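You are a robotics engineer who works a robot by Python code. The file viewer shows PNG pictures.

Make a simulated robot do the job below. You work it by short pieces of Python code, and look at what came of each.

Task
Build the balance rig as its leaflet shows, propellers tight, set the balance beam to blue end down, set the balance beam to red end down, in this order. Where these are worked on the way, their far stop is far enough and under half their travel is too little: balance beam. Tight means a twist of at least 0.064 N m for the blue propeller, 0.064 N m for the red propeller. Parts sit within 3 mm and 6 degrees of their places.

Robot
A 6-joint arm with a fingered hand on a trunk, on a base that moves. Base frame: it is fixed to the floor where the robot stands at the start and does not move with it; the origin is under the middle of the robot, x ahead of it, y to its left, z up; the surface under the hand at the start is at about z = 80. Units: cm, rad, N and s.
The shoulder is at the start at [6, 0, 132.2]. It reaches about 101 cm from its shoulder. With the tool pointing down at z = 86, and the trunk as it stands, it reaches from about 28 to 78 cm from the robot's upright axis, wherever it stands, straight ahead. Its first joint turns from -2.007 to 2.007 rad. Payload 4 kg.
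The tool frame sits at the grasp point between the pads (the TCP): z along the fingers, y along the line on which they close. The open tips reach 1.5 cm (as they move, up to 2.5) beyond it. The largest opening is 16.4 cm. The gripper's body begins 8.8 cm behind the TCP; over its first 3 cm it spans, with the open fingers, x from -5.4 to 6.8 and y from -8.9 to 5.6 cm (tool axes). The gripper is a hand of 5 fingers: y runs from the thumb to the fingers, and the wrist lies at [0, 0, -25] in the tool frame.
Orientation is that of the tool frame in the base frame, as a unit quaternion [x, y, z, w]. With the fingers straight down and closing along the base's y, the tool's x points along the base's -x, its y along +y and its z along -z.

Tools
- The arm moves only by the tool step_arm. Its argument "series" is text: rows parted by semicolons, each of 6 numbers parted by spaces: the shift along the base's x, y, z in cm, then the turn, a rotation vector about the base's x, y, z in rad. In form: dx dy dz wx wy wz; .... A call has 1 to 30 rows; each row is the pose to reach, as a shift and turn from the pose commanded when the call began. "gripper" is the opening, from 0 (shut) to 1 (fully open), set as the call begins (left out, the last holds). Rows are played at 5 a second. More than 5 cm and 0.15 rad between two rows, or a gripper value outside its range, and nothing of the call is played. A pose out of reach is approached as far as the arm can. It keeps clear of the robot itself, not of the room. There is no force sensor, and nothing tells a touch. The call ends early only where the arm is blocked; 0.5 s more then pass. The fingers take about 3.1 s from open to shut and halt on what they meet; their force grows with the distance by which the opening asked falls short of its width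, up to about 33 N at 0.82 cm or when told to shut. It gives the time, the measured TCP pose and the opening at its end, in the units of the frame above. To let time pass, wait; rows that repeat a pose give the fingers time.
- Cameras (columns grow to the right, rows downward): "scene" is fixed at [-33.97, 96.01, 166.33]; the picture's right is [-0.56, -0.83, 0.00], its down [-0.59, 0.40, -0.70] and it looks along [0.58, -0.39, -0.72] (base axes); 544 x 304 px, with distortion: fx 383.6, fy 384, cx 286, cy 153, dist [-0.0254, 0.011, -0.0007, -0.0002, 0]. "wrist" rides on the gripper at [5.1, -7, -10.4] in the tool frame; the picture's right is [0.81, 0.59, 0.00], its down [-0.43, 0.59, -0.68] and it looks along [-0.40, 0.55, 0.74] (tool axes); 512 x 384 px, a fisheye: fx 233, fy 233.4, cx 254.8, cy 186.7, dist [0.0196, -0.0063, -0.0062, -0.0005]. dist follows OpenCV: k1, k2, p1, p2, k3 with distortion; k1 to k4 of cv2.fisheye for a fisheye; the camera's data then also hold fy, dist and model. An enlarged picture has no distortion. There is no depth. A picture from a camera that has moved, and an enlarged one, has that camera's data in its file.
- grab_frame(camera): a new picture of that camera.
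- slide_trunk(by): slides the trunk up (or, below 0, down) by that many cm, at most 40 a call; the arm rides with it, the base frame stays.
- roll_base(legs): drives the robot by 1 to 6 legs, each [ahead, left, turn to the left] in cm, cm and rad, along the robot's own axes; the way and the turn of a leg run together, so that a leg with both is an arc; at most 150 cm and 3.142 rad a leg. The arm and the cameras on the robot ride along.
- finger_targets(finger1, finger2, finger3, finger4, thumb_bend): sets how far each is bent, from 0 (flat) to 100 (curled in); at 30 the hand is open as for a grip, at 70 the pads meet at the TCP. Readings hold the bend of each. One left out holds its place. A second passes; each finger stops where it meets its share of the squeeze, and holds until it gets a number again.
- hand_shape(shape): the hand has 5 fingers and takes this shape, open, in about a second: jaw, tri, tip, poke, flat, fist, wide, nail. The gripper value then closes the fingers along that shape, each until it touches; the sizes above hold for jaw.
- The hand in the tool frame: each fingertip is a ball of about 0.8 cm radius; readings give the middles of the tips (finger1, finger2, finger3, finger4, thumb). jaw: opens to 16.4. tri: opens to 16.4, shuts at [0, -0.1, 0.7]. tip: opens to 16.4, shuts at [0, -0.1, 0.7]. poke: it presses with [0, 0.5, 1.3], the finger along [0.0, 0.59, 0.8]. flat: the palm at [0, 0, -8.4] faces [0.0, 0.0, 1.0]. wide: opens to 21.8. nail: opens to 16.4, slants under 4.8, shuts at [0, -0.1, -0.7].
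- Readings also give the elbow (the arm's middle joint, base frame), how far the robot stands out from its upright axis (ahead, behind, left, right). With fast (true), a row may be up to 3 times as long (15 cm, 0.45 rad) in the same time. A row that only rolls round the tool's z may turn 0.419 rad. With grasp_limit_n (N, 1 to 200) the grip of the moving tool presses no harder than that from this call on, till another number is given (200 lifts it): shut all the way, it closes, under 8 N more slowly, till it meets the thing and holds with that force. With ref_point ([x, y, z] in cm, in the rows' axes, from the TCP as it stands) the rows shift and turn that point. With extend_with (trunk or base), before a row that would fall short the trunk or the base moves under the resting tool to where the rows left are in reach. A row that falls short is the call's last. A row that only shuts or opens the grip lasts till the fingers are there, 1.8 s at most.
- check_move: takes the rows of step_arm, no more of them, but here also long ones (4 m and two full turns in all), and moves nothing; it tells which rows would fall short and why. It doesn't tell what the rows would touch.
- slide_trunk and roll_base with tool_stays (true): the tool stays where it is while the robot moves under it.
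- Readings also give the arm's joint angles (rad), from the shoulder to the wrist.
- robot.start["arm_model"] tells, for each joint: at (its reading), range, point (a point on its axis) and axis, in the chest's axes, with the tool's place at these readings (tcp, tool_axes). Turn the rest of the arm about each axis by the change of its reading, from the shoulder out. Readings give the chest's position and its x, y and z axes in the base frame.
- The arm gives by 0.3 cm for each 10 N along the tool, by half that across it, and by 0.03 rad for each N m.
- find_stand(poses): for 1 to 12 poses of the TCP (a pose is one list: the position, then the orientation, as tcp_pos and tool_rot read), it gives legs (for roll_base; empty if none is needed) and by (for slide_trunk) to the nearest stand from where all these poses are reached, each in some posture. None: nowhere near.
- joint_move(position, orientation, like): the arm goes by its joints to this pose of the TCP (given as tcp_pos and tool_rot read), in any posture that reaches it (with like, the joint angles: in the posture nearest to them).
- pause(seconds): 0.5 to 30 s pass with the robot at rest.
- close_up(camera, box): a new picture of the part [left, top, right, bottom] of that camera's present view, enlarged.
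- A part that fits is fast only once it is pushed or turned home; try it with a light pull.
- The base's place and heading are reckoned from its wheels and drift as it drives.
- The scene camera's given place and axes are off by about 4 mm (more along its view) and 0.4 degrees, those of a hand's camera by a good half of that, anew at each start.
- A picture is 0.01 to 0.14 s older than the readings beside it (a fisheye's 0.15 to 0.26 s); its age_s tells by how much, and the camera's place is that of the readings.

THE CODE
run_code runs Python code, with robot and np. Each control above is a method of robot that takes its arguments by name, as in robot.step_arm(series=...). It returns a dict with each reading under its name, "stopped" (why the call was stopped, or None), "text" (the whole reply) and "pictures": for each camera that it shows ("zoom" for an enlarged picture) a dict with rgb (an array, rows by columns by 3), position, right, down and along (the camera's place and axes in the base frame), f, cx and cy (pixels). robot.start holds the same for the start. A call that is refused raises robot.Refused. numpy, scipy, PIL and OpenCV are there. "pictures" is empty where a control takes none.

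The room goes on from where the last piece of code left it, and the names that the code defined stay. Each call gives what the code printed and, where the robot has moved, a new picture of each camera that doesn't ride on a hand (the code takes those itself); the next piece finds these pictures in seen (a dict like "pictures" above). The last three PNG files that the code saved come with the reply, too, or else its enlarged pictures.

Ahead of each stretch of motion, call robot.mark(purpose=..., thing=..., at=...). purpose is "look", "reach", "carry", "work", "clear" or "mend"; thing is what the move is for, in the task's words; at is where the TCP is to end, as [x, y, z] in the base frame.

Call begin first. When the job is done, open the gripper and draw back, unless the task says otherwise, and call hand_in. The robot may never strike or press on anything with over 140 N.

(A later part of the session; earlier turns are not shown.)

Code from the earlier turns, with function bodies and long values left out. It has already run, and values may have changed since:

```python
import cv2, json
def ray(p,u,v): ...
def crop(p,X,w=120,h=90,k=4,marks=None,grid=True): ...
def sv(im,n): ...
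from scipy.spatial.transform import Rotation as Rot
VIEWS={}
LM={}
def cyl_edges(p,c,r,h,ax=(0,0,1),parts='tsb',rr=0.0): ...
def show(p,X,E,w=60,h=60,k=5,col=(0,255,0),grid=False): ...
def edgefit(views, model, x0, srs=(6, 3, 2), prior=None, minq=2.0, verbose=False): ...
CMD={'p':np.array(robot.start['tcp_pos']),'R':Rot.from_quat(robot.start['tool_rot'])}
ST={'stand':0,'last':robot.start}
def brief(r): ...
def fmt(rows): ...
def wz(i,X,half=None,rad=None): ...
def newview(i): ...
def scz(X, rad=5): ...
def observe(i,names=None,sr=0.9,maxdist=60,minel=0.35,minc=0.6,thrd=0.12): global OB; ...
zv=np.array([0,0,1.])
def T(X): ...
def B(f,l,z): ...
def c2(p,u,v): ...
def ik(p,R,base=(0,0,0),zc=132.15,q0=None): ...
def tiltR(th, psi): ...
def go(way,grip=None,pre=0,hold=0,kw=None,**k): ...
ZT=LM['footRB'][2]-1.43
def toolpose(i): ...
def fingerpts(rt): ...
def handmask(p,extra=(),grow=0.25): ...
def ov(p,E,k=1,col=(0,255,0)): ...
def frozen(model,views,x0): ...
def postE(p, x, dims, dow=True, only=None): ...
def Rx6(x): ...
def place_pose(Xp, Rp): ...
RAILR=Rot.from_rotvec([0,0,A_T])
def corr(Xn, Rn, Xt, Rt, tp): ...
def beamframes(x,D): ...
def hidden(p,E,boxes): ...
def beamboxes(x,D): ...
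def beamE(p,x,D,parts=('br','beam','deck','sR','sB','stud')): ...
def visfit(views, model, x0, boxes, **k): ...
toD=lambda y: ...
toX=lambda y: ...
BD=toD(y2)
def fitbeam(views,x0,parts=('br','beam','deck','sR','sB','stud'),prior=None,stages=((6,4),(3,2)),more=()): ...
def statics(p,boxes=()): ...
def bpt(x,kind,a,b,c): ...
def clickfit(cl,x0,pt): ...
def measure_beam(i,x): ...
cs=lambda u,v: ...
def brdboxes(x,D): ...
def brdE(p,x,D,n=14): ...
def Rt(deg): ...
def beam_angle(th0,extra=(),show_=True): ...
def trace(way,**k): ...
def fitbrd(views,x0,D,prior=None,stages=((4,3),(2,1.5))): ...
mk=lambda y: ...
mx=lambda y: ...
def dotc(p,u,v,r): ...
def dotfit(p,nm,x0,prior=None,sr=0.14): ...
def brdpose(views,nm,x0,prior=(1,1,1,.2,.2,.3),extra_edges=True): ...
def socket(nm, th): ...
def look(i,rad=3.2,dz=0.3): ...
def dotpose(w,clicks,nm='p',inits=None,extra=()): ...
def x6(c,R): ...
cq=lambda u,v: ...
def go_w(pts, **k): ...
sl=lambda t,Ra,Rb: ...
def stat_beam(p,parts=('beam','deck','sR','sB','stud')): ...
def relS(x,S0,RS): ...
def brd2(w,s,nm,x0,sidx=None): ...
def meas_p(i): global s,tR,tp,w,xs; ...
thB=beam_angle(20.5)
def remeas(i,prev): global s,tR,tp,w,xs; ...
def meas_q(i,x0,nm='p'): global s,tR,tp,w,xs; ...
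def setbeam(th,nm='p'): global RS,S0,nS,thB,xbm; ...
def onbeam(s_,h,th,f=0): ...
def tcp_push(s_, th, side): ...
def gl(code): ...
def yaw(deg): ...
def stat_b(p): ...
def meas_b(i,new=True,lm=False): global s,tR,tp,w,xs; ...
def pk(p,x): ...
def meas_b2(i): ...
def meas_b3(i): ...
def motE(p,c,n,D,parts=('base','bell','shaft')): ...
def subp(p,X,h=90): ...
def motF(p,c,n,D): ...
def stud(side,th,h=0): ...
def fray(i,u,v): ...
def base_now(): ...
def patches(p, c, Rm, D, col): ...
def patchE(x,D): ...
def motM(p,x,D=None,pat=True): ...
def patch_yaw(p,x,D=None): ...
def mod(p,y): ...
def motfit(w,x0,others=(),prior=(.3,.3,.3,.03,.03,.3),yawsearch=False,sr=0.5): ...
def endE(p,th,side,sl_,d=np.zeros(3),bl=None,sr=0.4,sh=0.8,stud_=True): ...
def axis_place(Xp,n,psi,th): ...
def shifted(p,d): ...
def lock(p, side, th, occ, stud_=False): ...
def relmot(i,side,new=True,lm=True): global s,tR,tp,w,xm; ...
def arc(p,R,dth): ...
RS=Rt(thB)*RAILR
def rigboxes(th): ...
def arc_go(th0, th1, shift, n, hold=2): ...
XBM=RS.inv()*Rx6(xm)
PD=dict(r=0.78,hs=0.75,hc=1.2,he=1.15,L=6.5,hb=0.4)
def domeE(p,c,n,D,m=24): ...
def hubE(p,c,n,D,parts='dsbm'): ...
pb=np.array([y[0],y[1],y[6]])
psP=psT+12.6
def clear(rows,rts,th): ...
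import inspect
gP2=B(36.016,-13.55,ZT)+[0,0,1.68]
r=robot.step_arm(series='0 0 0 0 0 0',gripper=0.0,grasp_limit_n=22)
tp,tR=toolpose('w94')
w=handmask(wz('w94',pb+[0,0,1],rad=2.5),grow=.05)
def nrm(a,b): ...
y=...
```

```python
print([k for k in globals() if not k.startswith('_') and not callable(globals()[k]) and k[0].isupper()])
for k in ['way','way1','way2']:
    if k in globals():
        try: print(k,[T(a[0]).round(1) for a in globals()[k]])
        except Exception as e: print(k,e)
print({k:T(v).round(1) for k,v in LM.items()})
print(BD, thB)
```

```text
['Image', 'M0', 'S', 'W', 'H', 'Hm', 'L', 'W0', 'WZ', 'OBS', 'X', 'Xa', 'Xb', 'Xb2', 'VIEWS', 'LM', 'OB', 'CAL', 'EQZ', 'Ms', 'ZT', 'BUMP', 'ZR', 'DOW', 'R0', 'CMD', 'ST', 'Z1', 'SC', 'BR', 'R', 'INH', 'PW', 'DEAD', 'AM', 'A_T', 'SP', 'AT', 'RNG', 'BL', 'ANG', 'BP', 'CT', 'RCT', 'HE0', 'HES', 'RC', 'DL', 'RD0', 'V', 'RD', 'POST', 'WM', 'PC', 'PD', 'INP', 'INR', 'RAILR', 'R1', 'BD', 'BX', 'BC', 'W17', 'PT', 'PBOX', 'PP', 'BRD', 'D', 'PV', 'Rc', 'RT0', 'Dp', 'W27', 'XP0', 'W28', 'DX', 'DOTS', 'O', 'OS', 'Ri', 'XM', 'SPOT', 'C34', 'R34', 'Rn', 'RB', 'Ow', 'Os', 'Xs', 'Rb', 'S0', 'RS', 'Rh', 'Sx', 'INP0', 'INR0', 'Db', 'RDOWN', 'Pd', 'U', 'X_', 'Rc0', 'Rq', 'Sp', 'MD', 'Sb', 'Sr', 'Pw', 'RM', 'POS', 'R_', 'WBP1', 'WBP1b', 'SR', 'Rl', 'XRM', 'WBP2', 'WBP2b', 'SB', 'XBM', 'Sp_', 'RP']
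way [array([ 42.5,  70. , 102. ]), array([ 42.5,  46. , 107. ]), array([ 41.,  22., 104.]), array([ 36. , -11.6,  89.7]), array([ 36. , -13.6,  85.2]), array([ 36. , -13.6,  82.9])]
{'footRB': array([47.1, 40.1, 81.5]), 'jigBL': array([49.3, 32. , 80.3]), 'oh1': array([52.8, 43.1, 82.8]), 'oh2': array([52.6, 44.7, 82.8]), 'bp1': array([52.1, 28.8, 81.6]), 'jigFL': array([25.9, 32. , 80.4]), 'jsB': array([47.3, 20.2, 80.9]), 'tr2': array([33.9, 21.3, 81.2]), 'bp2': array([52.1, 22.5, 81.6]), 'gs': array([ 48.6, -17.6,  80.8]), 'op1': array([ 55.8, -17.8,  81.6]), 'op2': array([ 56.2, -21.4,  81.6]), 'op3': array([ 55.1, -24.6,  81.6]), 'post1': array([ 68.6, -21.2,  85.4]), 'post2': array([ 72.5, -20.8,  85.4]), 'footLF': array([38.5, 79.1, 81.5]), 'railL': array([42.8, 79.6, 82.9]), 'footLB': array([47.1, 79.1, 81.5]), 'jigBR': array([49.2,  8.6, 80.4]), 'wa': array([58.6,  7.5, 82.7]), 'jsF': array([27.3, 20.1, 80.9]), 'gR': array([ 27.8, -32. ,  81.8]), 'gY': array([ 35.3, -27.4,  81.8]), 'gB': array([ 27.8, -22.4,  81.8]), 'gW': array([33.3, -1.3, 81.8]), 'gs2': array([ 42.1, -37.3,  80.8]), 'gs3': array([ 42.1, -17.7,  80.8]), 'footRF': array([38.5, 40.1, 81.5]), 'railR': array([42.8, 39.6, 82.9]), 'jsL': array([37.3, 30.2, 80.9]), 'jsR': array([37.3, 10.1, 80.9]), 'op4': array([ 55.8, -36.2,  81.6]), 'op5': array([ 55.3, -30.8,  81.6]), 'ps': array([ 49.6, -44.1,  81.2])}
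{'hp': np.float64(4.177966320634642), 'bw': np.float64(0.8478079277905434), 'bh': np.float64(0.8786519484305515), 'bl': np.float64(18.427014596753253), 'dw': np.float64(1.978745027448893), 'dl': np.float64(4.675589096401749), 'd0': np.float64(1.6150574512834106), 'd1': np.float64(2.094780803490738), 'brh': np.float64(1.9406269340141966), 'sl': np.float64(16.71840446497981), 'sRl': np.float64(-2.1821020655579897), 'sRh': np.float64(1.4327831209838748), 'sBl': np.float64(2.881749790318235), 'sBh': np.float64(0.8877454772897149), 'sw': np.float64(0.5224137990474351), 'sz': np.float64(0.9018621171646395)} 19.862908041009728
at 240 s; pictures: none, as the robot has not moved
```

```python
INP=np.array([-0.03,-0.02,1.69])
def unwrap(rv,prev):
    a=np.linalg.norm(rv)
    if a<1e-9: return rv
    c=[rv/a*(a+2*np.pi*k) for k in(-1,0,1)];return min(c,key=lambda v:np.linalg.norm(v-prev))
def rows2(way,n,v=4.5,w=8.0,rnd=4.0,a=0.15):
    # way: list of (pos, psi, th) starting at the present command; degrees
    P=np.array([np.r_[p,ps,th] for p,ps,th in way]);pts=[]
    for i in range(len(P)-1):
        d=P[i+1]-P[i];L=max(np.linalg.norm(d[:3]),np.linalg.norm(d[3:])*v/w,1e-3);m=max(int(L/0.05),2)
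        pts+= [P[i]+t*d for t in np.arange(m)/m]
    pts.append(P[-1]);pts=np.array(pts);N=len(pts);k=int(rnd/0.05)
    cs=np.vstack([np.zeros(5),np.cumsum(pts,0)]);i=np.arange(N);h=np.minimum(k,np.minimum(i,N-1-i));pts=(cs[i+h+1]-cs[i-h])/(2*h+1)[:,None]
    t=np.arange(1,n+1)/n;s=np.where(t<a,t**2/(2*a),np.where(t>1-a,1-a-(1-t)**2/(2*a),t-a/2))/(1-a)
    o=np.stack([np.interp(s*(N-1),np.arange(N),pts[:,j]) for j in range(5)],1);rows=[];prev=np.zeros(3)
    for x in o:
        R_=tiltR(x[4],x[3]);prev=unwrap((R_*CMD['R'].inv()).as_rotvec(),prev);rows.append(np.r_[x[:3]-CMD['p'],prev])
    return np.array(rows),o[-1,:3],R_
def steps(rows):
    r=np.vstack([np.zeros(6),rows]);d=np.diff(r,axis=0)
    rr=[(Rot.from_rotvec(r[i+1,3:])*Rot.from_rotvec(r[i,3:]).inv()).magnitude() for i in range(len(rows))]
    return np.linalg.norm(d[:,:3],axis=1).max().round(2),np.max(rr).round(3),np.linalg.norm(d[:,3:],axis=1).max().round(3)
def trace2(rows):
    b,zc=base_now();q7=ST['last']['joint angles'][6]
    for j,rw in enumerate(rows):
        qq,e=ik(CMD['p']+rw[:3],Rot.from_rotvec(rw[3:])*CMD['R'],b,zc,q7);q7=qq[-1];print(j+1,T(CMD['p']+rw[:3]).round(1),qq.round(2),round(e,2))
    print(robot.check_move(series=fmt(rows))['text'])
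print((CMD['R']*yaw(psP).inv()).as_rotvec(),psP)
nS=(Rt(thB)*RAILR).apply([0,0,1]);psB=150
hov=stud(1,thB,3.4+1.3+1.69);print(T(hov))
way=[(CMD['p'],psP,0),(B(36,-13.5,87),psP,0),(B(39,2,98),psP+35,0),(B(42,24,105),psP+85,0),(B(43,46,108),psP+135,3),(B(43,68,104),psB-20,14),(hov+nS*4,psB,thB),(hov,psB,thB)]
rows,pE,RE=rows2(way,28)
print(steps(rows));trace2(rows);print(clear(rows,[1.5]*30,thB))
```

```text
[0. 0. 0.] -60.6773176871959
[42.849 77.875 93.669]
(np.float64(5.34), np.float64(0.17), np.float64(0.175))
1 [ 36.  -13.6  82.5] [ 0.67  1.13  1.63 -0.01  0.38 -1.17] 0.0
2 [ 36.  -13.6  84.4] [ 0.67  1.08  1.67 -0.01  0.39 -1.17] 0.0
3 [ 36.2 -12.4  87.1] [ 0.65  1.    1.74 -0.01  0.4  -1.2 ] 0.0
4 [36.8 -9.4 89.9] [ 0.6   0.9   1.84 -0.01  0.39 -1.27] 0.0
5 [37.6 -5.1 93. ] [ 0.53  0.79  1.97 -0.01  0.38 -1.37] 0.0
6 [38.5 -0.8 96. ] [ 0.45  0.68  2.08 -0.01  0.38 -1.46] 0.0
7 [39.2  3.5 98.4] [ 0.36  0.59  2.16 -0.01  0.39 -1.54] 0.0
8 [39.8  7.8 99.8] [ 0.27  0.52  2.23 -0.01  0.39 -1.62] 0.0
9 [ 40.4  12.1 101.2] [ 0.17  0.46  2.29 -0.01  0.4  -1.68] 0.0
10 [ 41.   16.4 102.6] [ 0.06  0.4   2.33 -0.01  0.41 -1.74] 0.0
11 [ 41.5  20.6 103.9] [-0.06  0.35  2.35 -0.    0.44 -1.8 ] 0.0
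12 [ 42.   24.9 105.1] [-0.18  0.31  2.36 -0.01  0.46 -1.84] 0.0
13 [ 42.2  29.2 105.7] [-0.3   0.3   2.36 -0.03  0.48 -1.87] 0.0
14 [ 42.4  33.4 106.3] [-0.43  0.29  2.35 -0.05  0.51 -1.9 ] 0.0
15 [ 42.6  37.7 106.9] [-0.55  0.3   2.32 -0.06  0.54 -1.94] 0.0
16 [ 42.8  42.  107.5] [-0.66  0.31  2.27 -0.07  0.58 -1.99] 0.0
17 [ 43.   46.1 107.8] [-0.76  0.34  2.21 -0.09  0.62 -2.05] 0.0
18 [ 43.   50.  107.3] [-0.85  0.4   2.13 -0.12  0.66 -2.09] 0.0
19 [ 43.   53.7 106.6] [-0.94  0.47  2.05 -0.15  0.7  -2.16] 0.0
20 [ 43.   57.5 105.9] [-1.01  0.54  1.95 -0.17  0.76 -2.24] 0.0
21 [ 43.   61.3 105.2] [-1.08  0.62  1.84 -0.18  0.83 -2.34] 0.0
22 [ 43.   65.  104.5] [-1.13  0.7   1.71 -0.19  0.9  -2.45] 0.0
23 [ 43.   69.1 103.2] [-1.19  0.81  1.56 -0.19  0.98 -2.56] 0.0
24 [ 42.9  73.7 100.7] [-1.25  0.97  1.34 -0.19  1.08 -2.66] 0.0
25 [42.9 77.3 98.2] [-1.28  1.12  1.13 -0.19  1.18 -2.75] 0.0
26 [42.9 78.6 96.1] [-1.3   1.21  1.02 -0.19  1.22 -2.79] 0.0
27 [42.8 78.1 94.3] [-1.29  1.23  1.03 -0.2   1.19 -2.79] 0.0
28 [42.8 77.9 93.7] [-1.29  1.24  1.03 -0.2   1.18 -2.79] 0.0
every row is in reach
fingertips at the last pose, as now bent (base frame): [[29.6, 85.1, 96.2], [18.8, 85.4, 93.5], [17.4, 86.2, 93.2], [11.1, 95.0, 90.7], [19.3, 87.7, 92.8]]
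[48.3, 47.8, 46.5, 43.9, 40.9, 36.6, 32.5, 28.6, 25.0, 21.7, 18.5, 14.6, 10.8, 7.4, 4.5, 2.9, 3.5, 4.5, 3.5, 4.0, 6.3, 7.2, 7.4, 7.4, 5.3, 3.7, 1.9, 1.2]
at 240 s; pictures: scene
```

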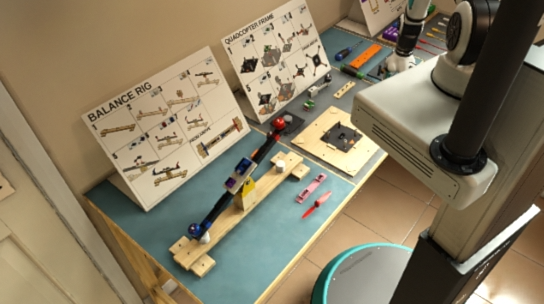

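```python
robot.mark(purpose='carry',thing='blue propeller',at=[float(a) for a in stud(1,thB,3.4+1.69)])
rows=np.vstack([rows,rows[-1:],rows[-1:]])
r=robot.step_arm(series=fmt(rows),fast=True);CMD['p']=pE;CMD['R']=RE;brief(r);print(r['text'] if r['stopped'] else '',r['fingertips'])
ST['wv']='w95';newview('w95')
sv(cv2.resize(VIEWS['w95']['rgb'],None,fx=2,fy=2,interpolation=cv2.INTER_CUBIC),'b.png')
sh=observe('w95');tp,tR=toolpose('w95');print('tp',T(tp),'rel',RS.inv().apply(tp-stud(1,thB)),RS.inv().apply(tR.apply([0,0,-1])))
w=wz('w95',stud(1,thB,3.2),rad=3.2);sv(cv2.resize(w['rgb'],None,fx=2,fy=2,interpolation=cv2.INTER_CUBIC),'a.png')
```

```text
t 246.9 tcp [18.52, 86.91, 93.66] err [-0.109 -0.001 -0.009] [-12.129   0.978 -10.028] open 1.09 stopped None
  q [-1.292, 1.222, 0.0, 1.058, -0.199, 1.175, -2.784] bend [21.0, 68.0, 68.0, 17.0, 68.0] chest [-8.62, 30.31, 132.24]
 [[9.6, -3.05, 0.32], [0.66, 1.02, 0.67], [-0.83, 1.17, 0.61], [-10.04, -3.19, -0.07], [0.0, -1.3, 0.58]]
pnp w95 [-0.002 -0.03  -0.023] [-0.26   1.292 -0.221] {'footRB': 0.01, 'oh1': 0.01, 'oh2': 0.02, 'bp1': 0.02, 'railL': 0.01, 'footLB': 0.01}
tp [42.628 78.109 93.55 ] rel [-0.222  0.26   6.358] [0.008 0.009 1.   ]
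at 247 s; pictures: scene, b.png, a.png
```

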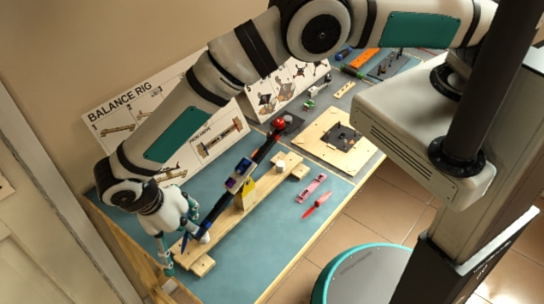

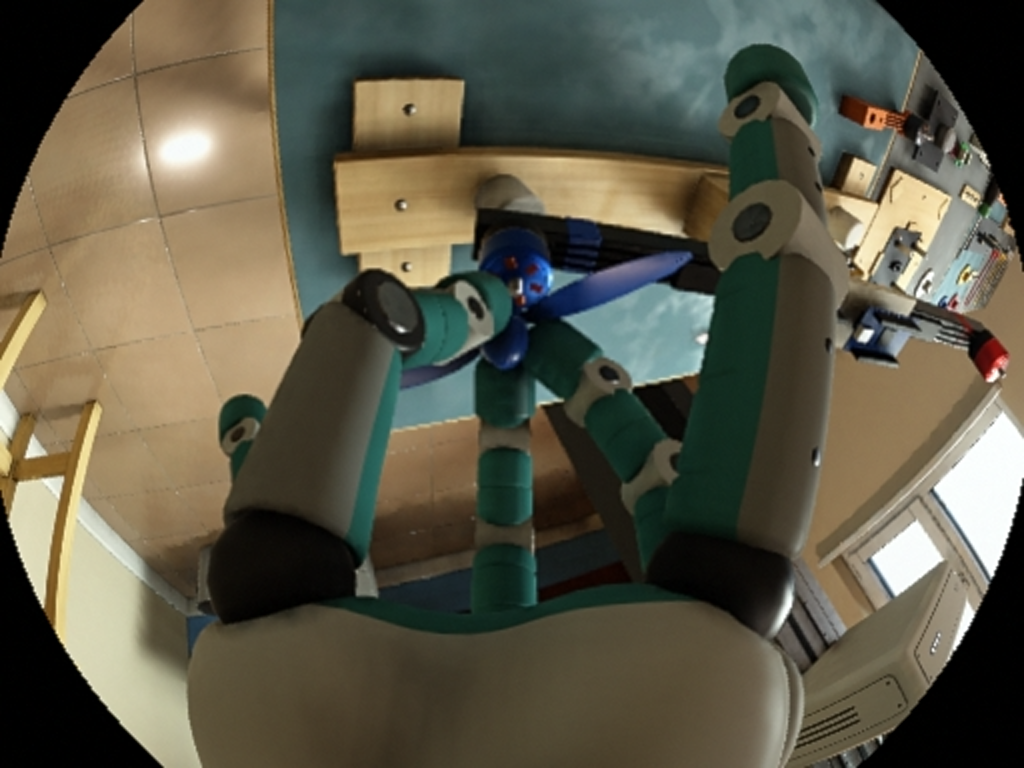

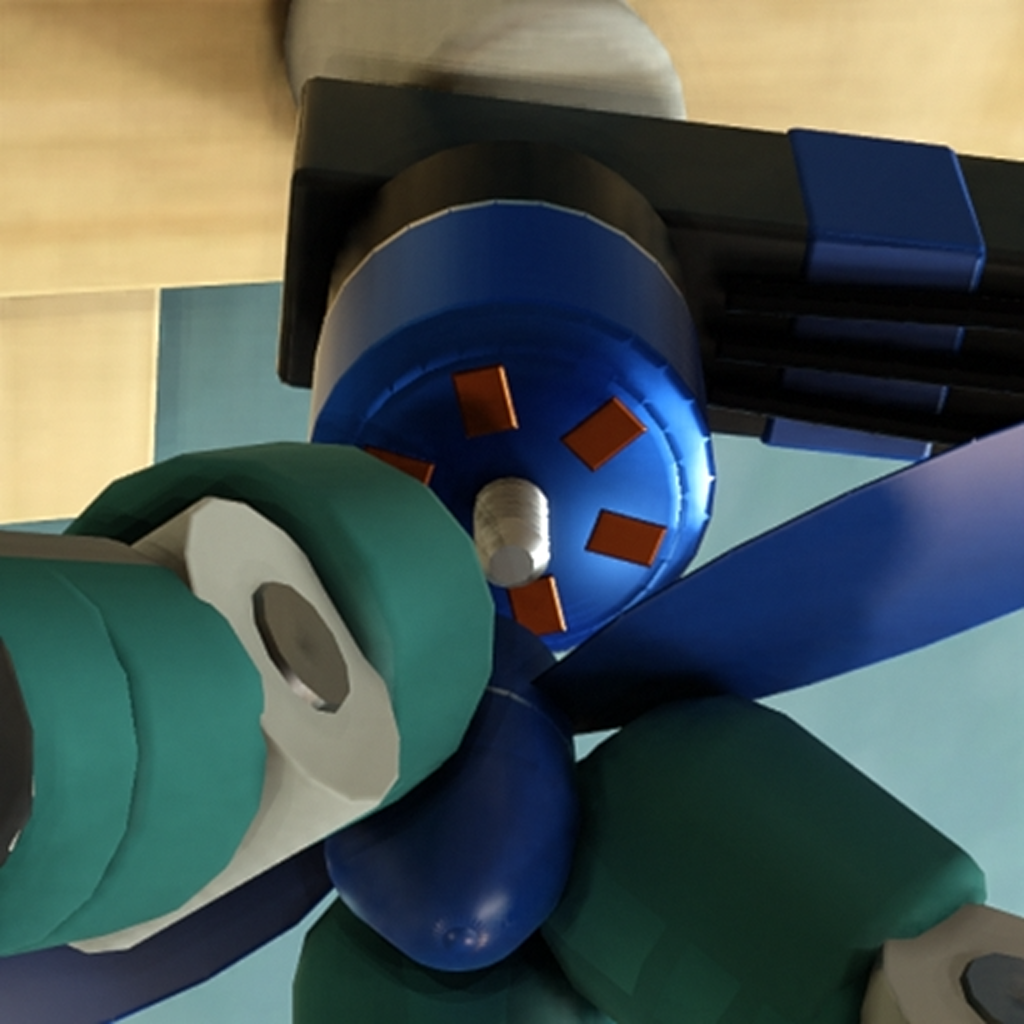

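```python
SB=stud(1,thB);RS=Rt(thB)*RAILR
w1=wz('w95',stud(1,thB,3.05),half=8)
print(w1['rgb'].shape,w1['f'])
sv(cv2.resize(w1['rgb'],None,fx=2,fy=2,interpolation=cv2.INTER_CUBIC),'c.png')
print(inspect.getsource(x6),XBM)
x0=x6(SB,RS*XBM if isinstance(XBM,Rot) else RS)
w=handmask(wz('w95',stud(1,thB,2.4),rad=2.4),extra=[np.r_[tp+tR.apply(INP-[0,0,h]),0.8] for h in (0.5,1,1.5)],grow=.05)
xm,q=motfit(w,x0,prior=(.3,.3,.3,.01,.01,.3))
print('motor rel',RS.inv().apply(xm[:3]-SB),RS.inv().apply(Rx6(xm).apply([0,0,1])))
wh=handmask(wz('w95',tp+tR.apply([0,0,0.7]),rad=2.2),grow=.0)
def hubT(p,y,parts='dsbm'): return hubE(p,tp+tR.apply(y[:3]),tR.apply(nrm(y[3],y[4])*[1,1,-1]),PD,parts)
y=np.r_[INP,0,0]
sv(np.hstack([ov(q,motM(q,xm),1.8),ov(wh,hubT(wh,y),1.8)]),'a.png')
```

```text
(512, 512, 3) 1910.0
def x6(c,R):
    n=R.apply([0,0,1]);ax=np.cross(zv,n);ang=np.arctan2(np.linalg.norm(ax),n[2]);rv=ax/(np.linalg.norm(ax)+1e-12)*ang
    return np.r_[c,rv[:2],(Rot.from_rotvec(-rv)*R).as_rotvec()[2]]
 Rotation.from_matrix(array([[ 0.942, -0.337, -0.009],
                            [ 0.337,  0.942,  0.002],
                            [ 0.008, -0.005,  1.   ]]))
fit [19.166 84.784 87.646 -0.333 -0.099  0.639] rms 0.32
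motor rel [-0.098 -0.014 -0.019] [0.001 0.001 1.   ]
at 247 s; pictures: c.png, a.png
```

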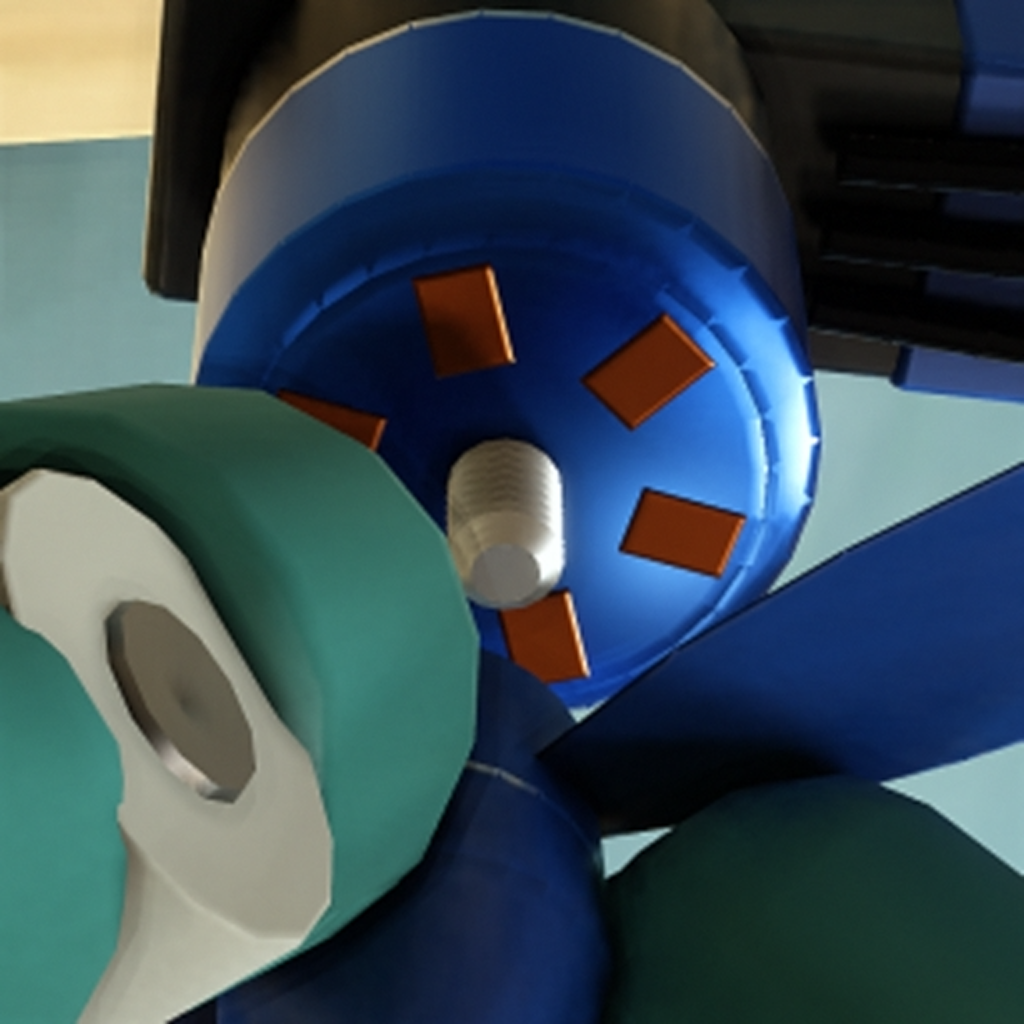

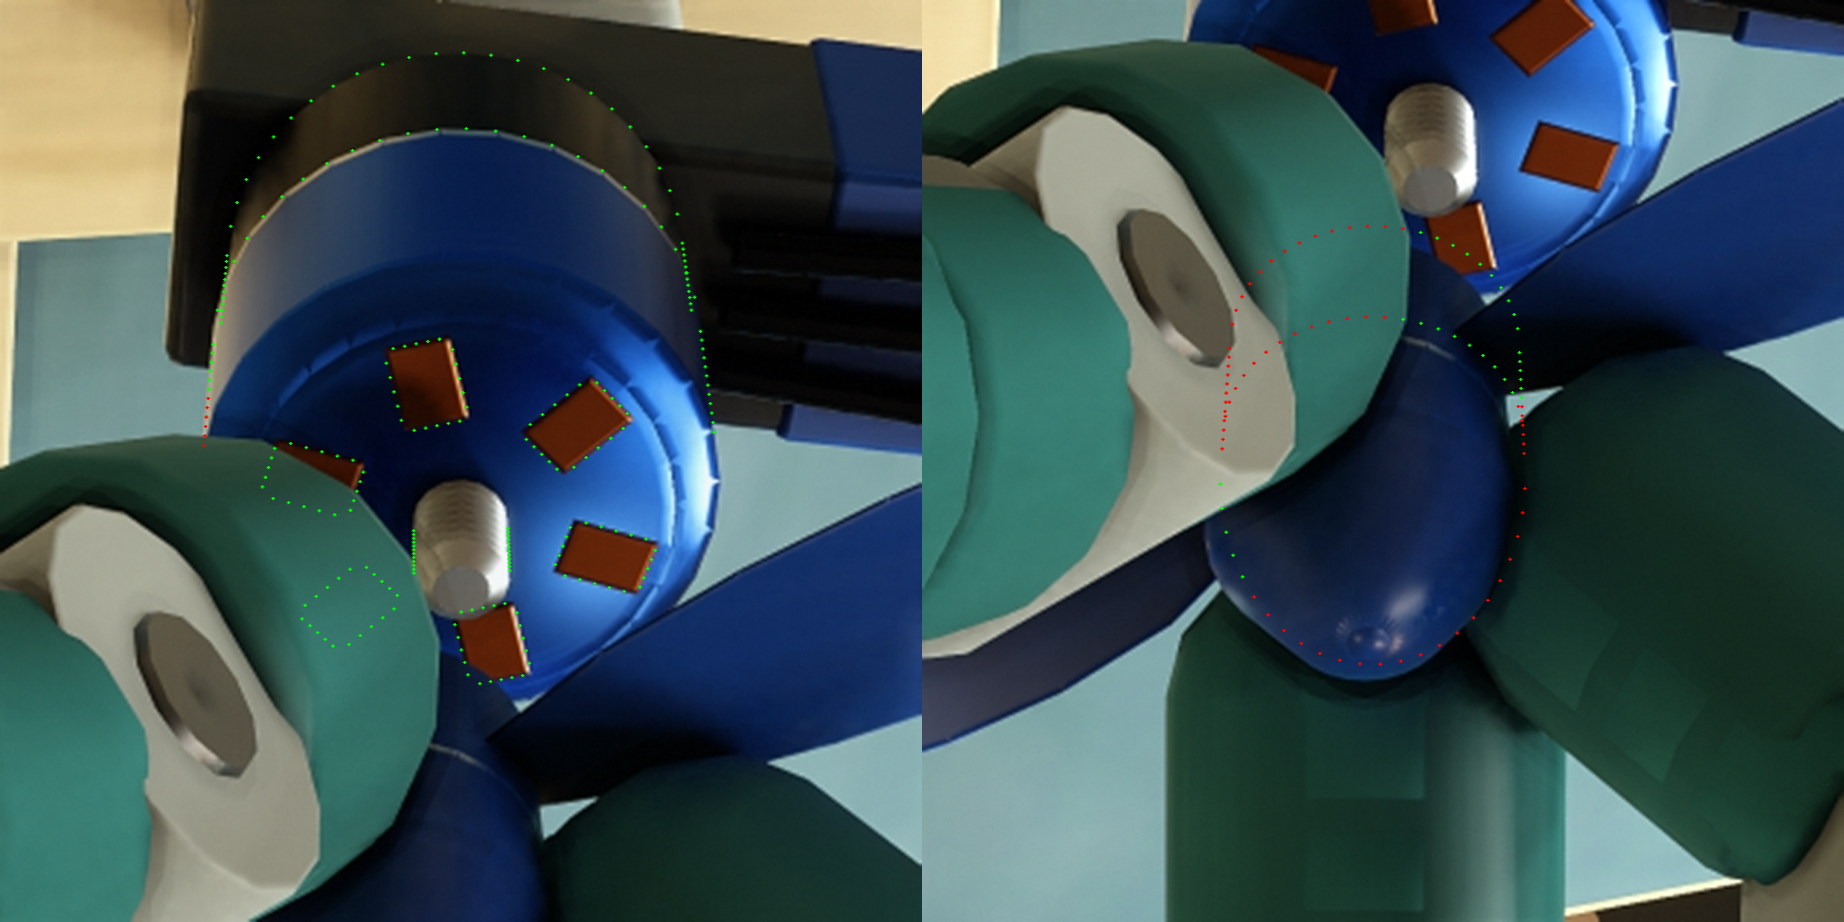

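```python
def hubfit(i,y0,prior=(.2,.2,.04,.03,.03),col='b',rad=2.0):
    # hub pose in the tool frame: bottom centre and lean
    wh=wz(i,tp+tR.apply([0,0,y0[2]-1.0]),rad=rad)
    tips=VIEWS[i]['tips'];im=wh['rgb'].astype(float)
    teal=(im[...,1]>im[...,2]*0.9)&(im[...,1]>im[...,0]*1.3) if col=='b' else (im[...,1]>im[...,0]*1.2)
    m=np.ones((512,512),np.uint8)[:im.shape[0],:im.shape[1]].copy()
    # only the thumb hides the hub
    rt=np.hypot(*tips[4,:2]);F=fingerpts(rt);Sx=np.c_[tp+tR.apply(np.c_[0*F[:,0],-F[:,0],F[:,1]]),F[:,2]+0.06]
    h,w_=im.shape[:2];u,v=np.meshgrid(np.arange(w_),np.arange(h))
    d=np.stack([(u-wh['cx'])/wh['f'],(v-wh['cy'])/wh['f'],np.ones_like(u,float)],-1)@np.stack([wh['right'],wh['down'],wh['along']]);d/=np.linalg.norm(d,axis=2,keepdims=True)
    m=np.ones(u.shape,bool)
    for c in Sx:
        v_=c[:3]-wh['position'];t=d@v_;m&=~((t>0)&(v_@v_-t*t<c[3]**2))
    wh['mask']=m;g=dict(wh);g['rgb']=np.clip(255*(im/255)**0.6*1.3,0,255).astype(np.uint8)
    y=edgefit([g],hubT,y0,srs=(3,2,1.2,1),prior=prior,verbose=True,minq=1.5)
    return y,g
y,g=hubfit('w95',np.array([-0.1,0,1.69,0,0]))
hb=tp+tR.apply(y[:3]);ha=tR.apply(nrm(y[3],y[4])*[1,1,-1])
print('hub vs motor',RS.inv().apply(hb-xm[:3]),RS.inv().apply(ha))
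apex=hb+ha*(PD['hc']+PD['he'])
sv(ov(g,hubT(g,y)+[np.array([apex,apex])],2),'a.png')
```

```text
fit [-0.135 -0.027  1.674  0.009  0.02 ] rms 0.35
hub vs motor [-0.21   0.377  4.702] [-0.    -0.011  1.   ]
at 247 s; pictures: a.png
```

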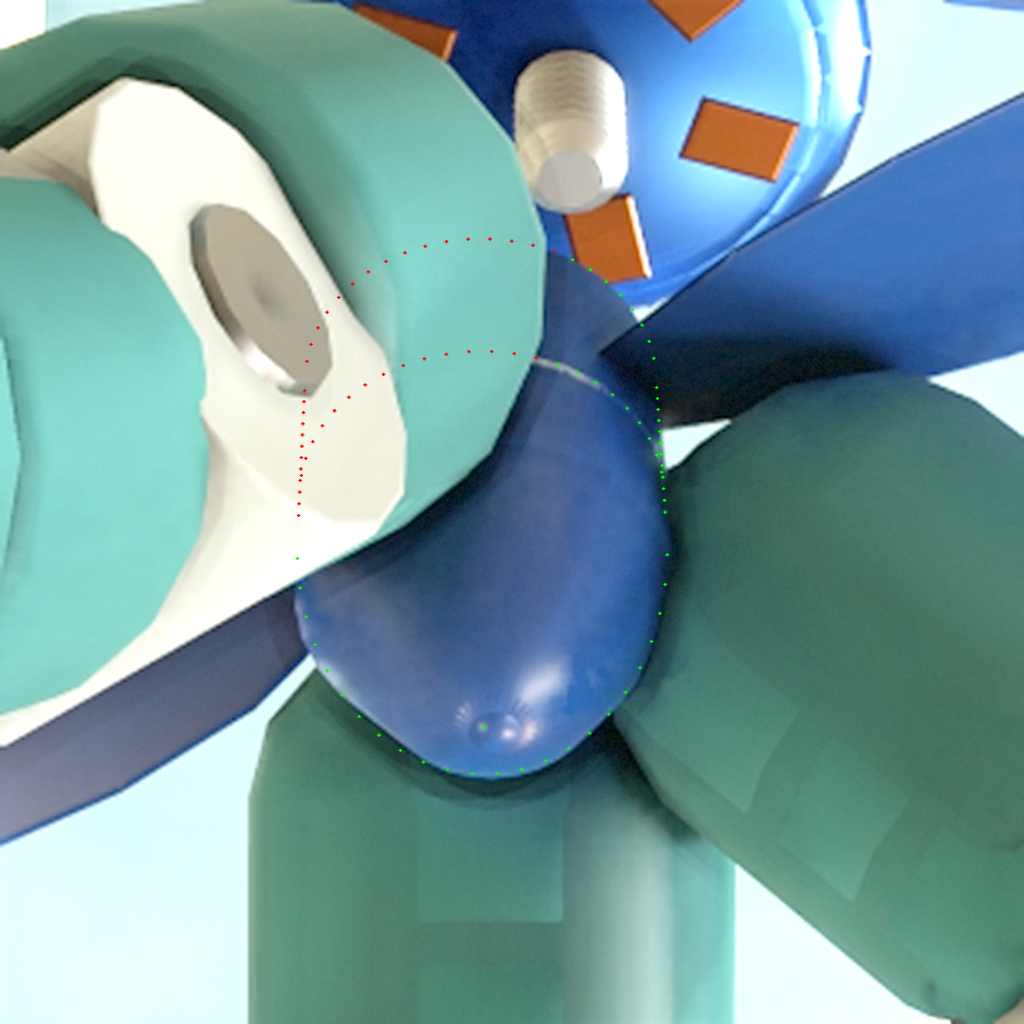

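```python
s=scz(stud(1,thB,4),3)
sv(show(s,stud(1,thB,4),motM(s,xm,pat=False)+hubT(s,y),w=80,h=80,k=6),'a.png')
sv(crop(s,stud(1,thB,4),w=80,h=80,k=6,grid=False),'b.png')
print('cam dir in beam frame',RS.inv().apply(np.array(w['position'])-xm[:3]))
```

```text
cam dir in beam frame [ 8.923  1.379 17.093]
at 247 s; pictures: a.png, b.png
```

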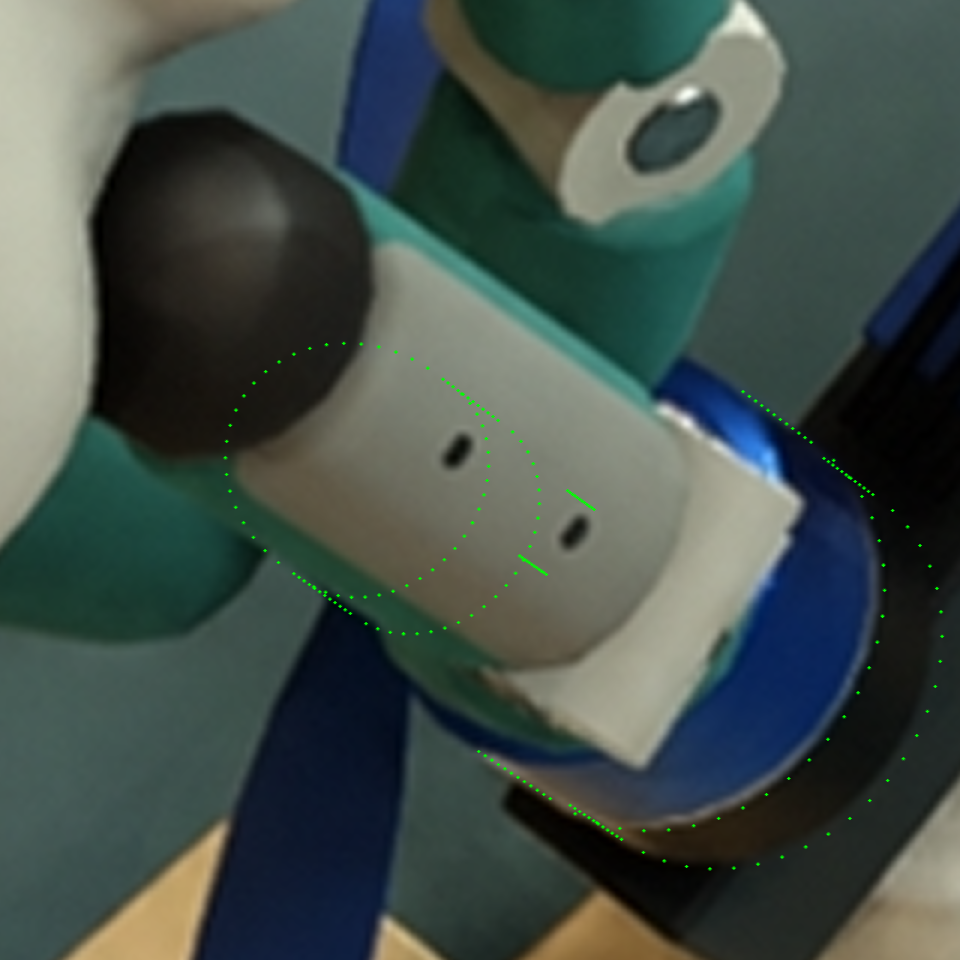

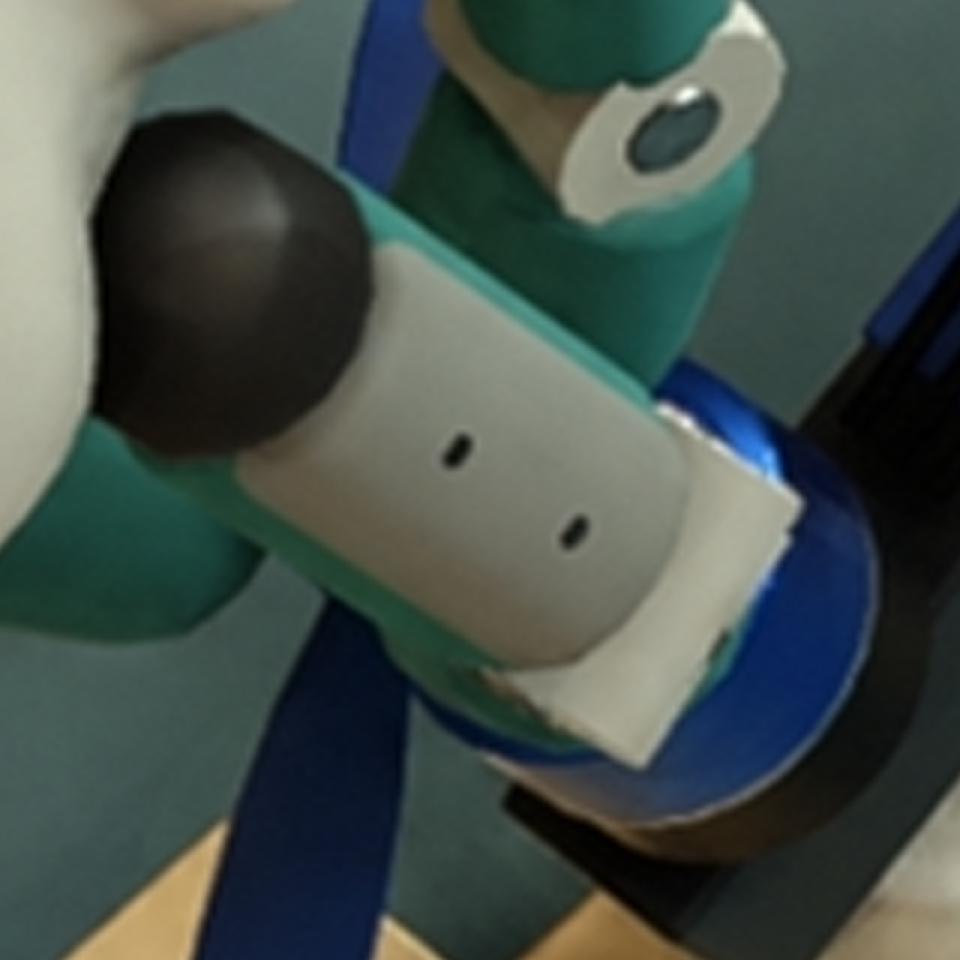

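```python
def relprop(i,side,col='b',lm=True,new=True,pri=(.2,.2,.04,.03,.03),pm=(.3,.3,.3,.01,.01,.3)):
    global tp,tR,xm,y,hb,ha,g,q
    ST['wv']=i
    if new: newview(i)
    if lm: observe(i)
    tp,tR=toolpose(i);S_=stud(side,thB);RS=Rt(thB)*RAILR
    y,g=hubfit(i,y,prior=pri,col=col);hb=tp+tR.apply(y[:3]);ha=tR.apply(nrm(y[3],y[4])*[1,1,-1])
    w=handmask(wz(i,stud(side,thB,2.2),rad=2.4),extra=[np.r_[hb+ha*h,0.85] for h in (0.1,0.5,1,1.5)],grow=.05)
    xm,q=motfit(w,xm,prior=pm)
    rel=RS.inv().apply(hb-xm[:3]);print('motor rel',RS.inv().apply(xm[:3]-S_),'yaw',np.degrees(xm[5]).round(1),'| hub vs motor',rel,'axis',RS.inv().apply(ha))
    sv(np.hstack([ov(q,motM(q,xm),1.8),ov(g,hubT(g,y),1.8)]),'a.png');return rel
d=RS.apply([0.19,-0.37,-1.0])
r=go([(CMD['p']+d,None)],v=0.5,hold=2)
rel=relprop('w96',1)
```

```text
t 248.0 tcp [18.98, 86.21, 92.74] err [-0.029 -0.097 -0.114] [-12.562   2.334  -1.904] open 1.1 stopped None
  q [-1.283, 1.223, 0.0, 1.077, -0.208, 1.15, -2.793] bend [21.0, 68.0, 68.0, 17.0, 68.0] chest [-8.62, 30.31, 132.24]
pnp w96 [-0.047 -0.006 -0.028] [-2.614  2.786 -1.496] {'footRB': 0.01, 'oh1': 0.01, 'oh2': 0.01, 'bp1': 0.02, 'footLB': 0.0, 'jsL': 0.02}
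fit [-0.134 -0.038  1.662  0.015  0.025] rms 0.35
fit [19.177 84.808 87.656 -0.327 -0.094  0.659] rms 0.34
motor rel [-0.08   0.    -0.003] yaw 37.7 | hub vs motor [ 0.052 -0.002  3.685] axis [-0.    -0.018  1.   ]
at 248 s; pictures: scene, a.png
```

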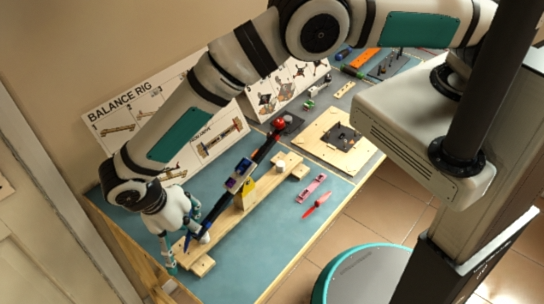

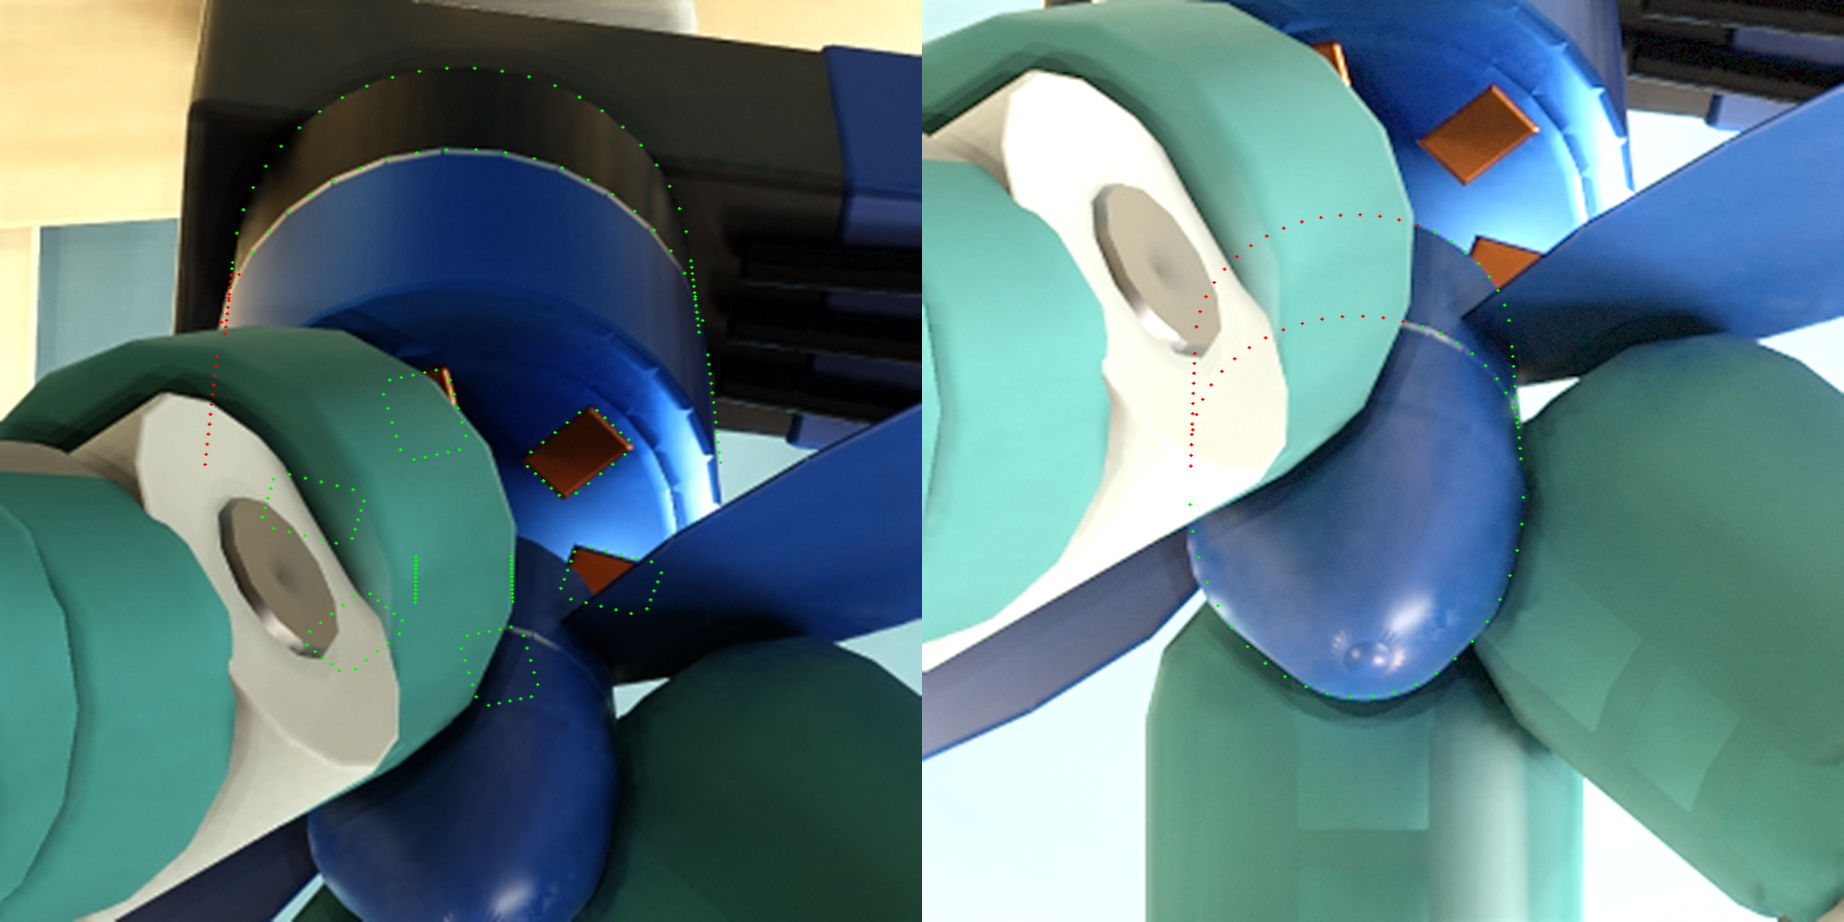

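```python
def give(r): return RS.inv().apply(np.array(r['tcp_pos'])-CMD['p'])
print('give before',give(ST['last']))
r=go([(CMD['p']+RS.apply([-0.03,0,-0.58]),None)],v=0.25,hold=2);print('give',give(r))
rel=relprop('w97',1)
```

```text
give before [-0.056 -0.041 -0.136]
t 249.3 tcp [19.08, 86.1, 92.3] err [ 0.043 -0.01  -0.009] [-12.053   4.238  -2.197] open 1.19 stopped None
  q [-1.281, 1.229, 0.0, 1.079, -0.208, 1.145, -2.793] bend [21.0, 68.0, 68.0, 17.0, 67.0] chest [-8.62, 30.31, 132.24]
give [ 0.038 -0.017 -0.015]
pnp w97 [ 0.013  0.016 -0.101] [-0.48   3.162  0.693] {'footRB': 0.02, 'oh1': 0.01, 'oh2': 0.02, 'bp1': 0.02, 'footLB': 0.0, 'jsL': 0.03}
fit [-0.154 -0.07   1.645  0.024  0.051] rms 0.39
fit [19.177 84.807 87.653 -0.345 -0.091  0.63 ] rms 0.39
motor rel [-0.081  0.001 -0.006] yaw 36.1 | hub vs motor [ 0.057 -0.069  3.226] axis [-0.014 -0.043  0.999]
at 249 s; pictures: scene, a.png
```

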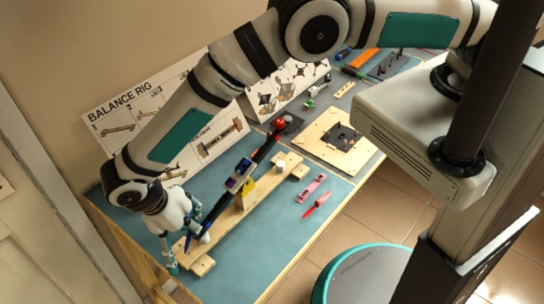

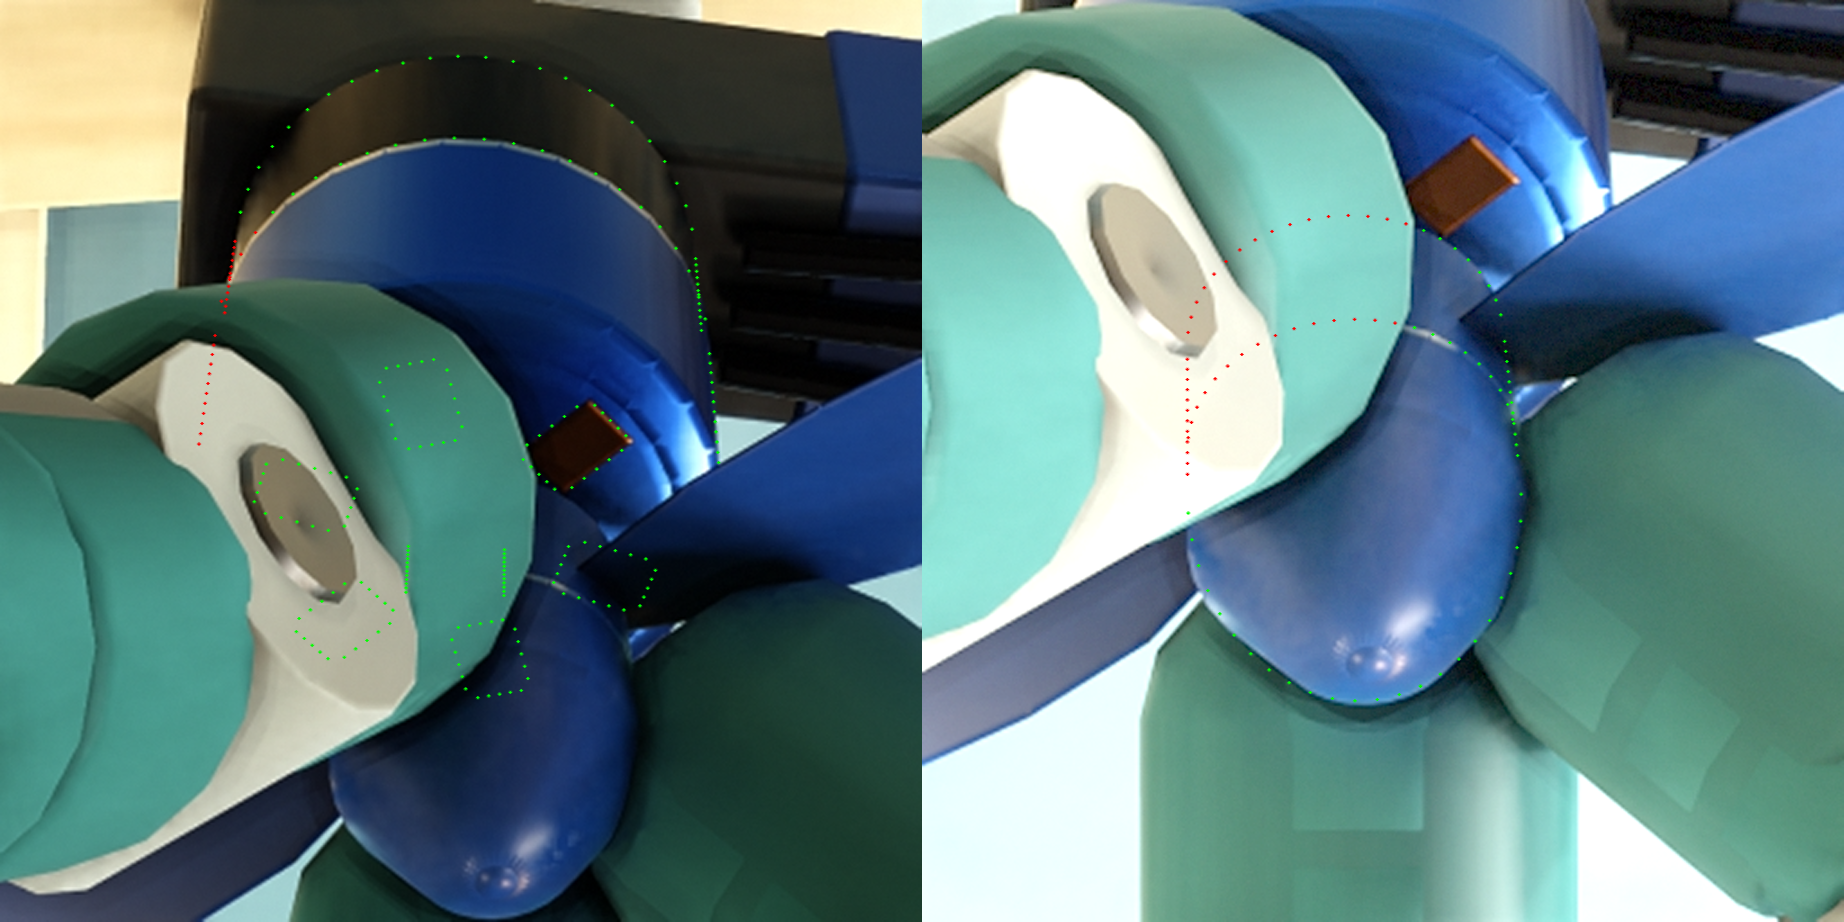

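```python
def onaxis(p,u,v,c,n):
    d=ray(p,u,v);o=np.array(p['position']);A=np.stack([n,-d],1);t=np.linalg.lstsq(A,o-c,rcond=None)[0];return t[0],np.linalg.norm(A@t-(o-c))
xm95=np.array([19.166,84.784,87.646,-0.333,-0.099,0.639]);n=Rx6(xm95).apply([0,0,1])
print('tip',onaxis(*c2(w1,504,573),xm95[:3],n))
E=cyl_edges(w1,xm95[:3]+n*2.68,0.25,0.55,n,parts='sb')
t=np.linspace(0,6.28,24)[:,None];e1=RS.apply([1,0,0]);e2=RS.apply([0,1,0])
E=[xm95[:3]+n*h+r_*(np.cos(t)*e1+np.sin(t)*e2) for h,r_ in((2.68,.25),(3.25,.25),(3.45,.15))]
sv(show(w1,xm95[:3]+n*3.1,E,w=60,h=60,k=8),'a.png')
```

```text
tip (np.float64(3.398973175002788), np.float64(0.007469227459208503))
at 249 s; pictures: a.png
```

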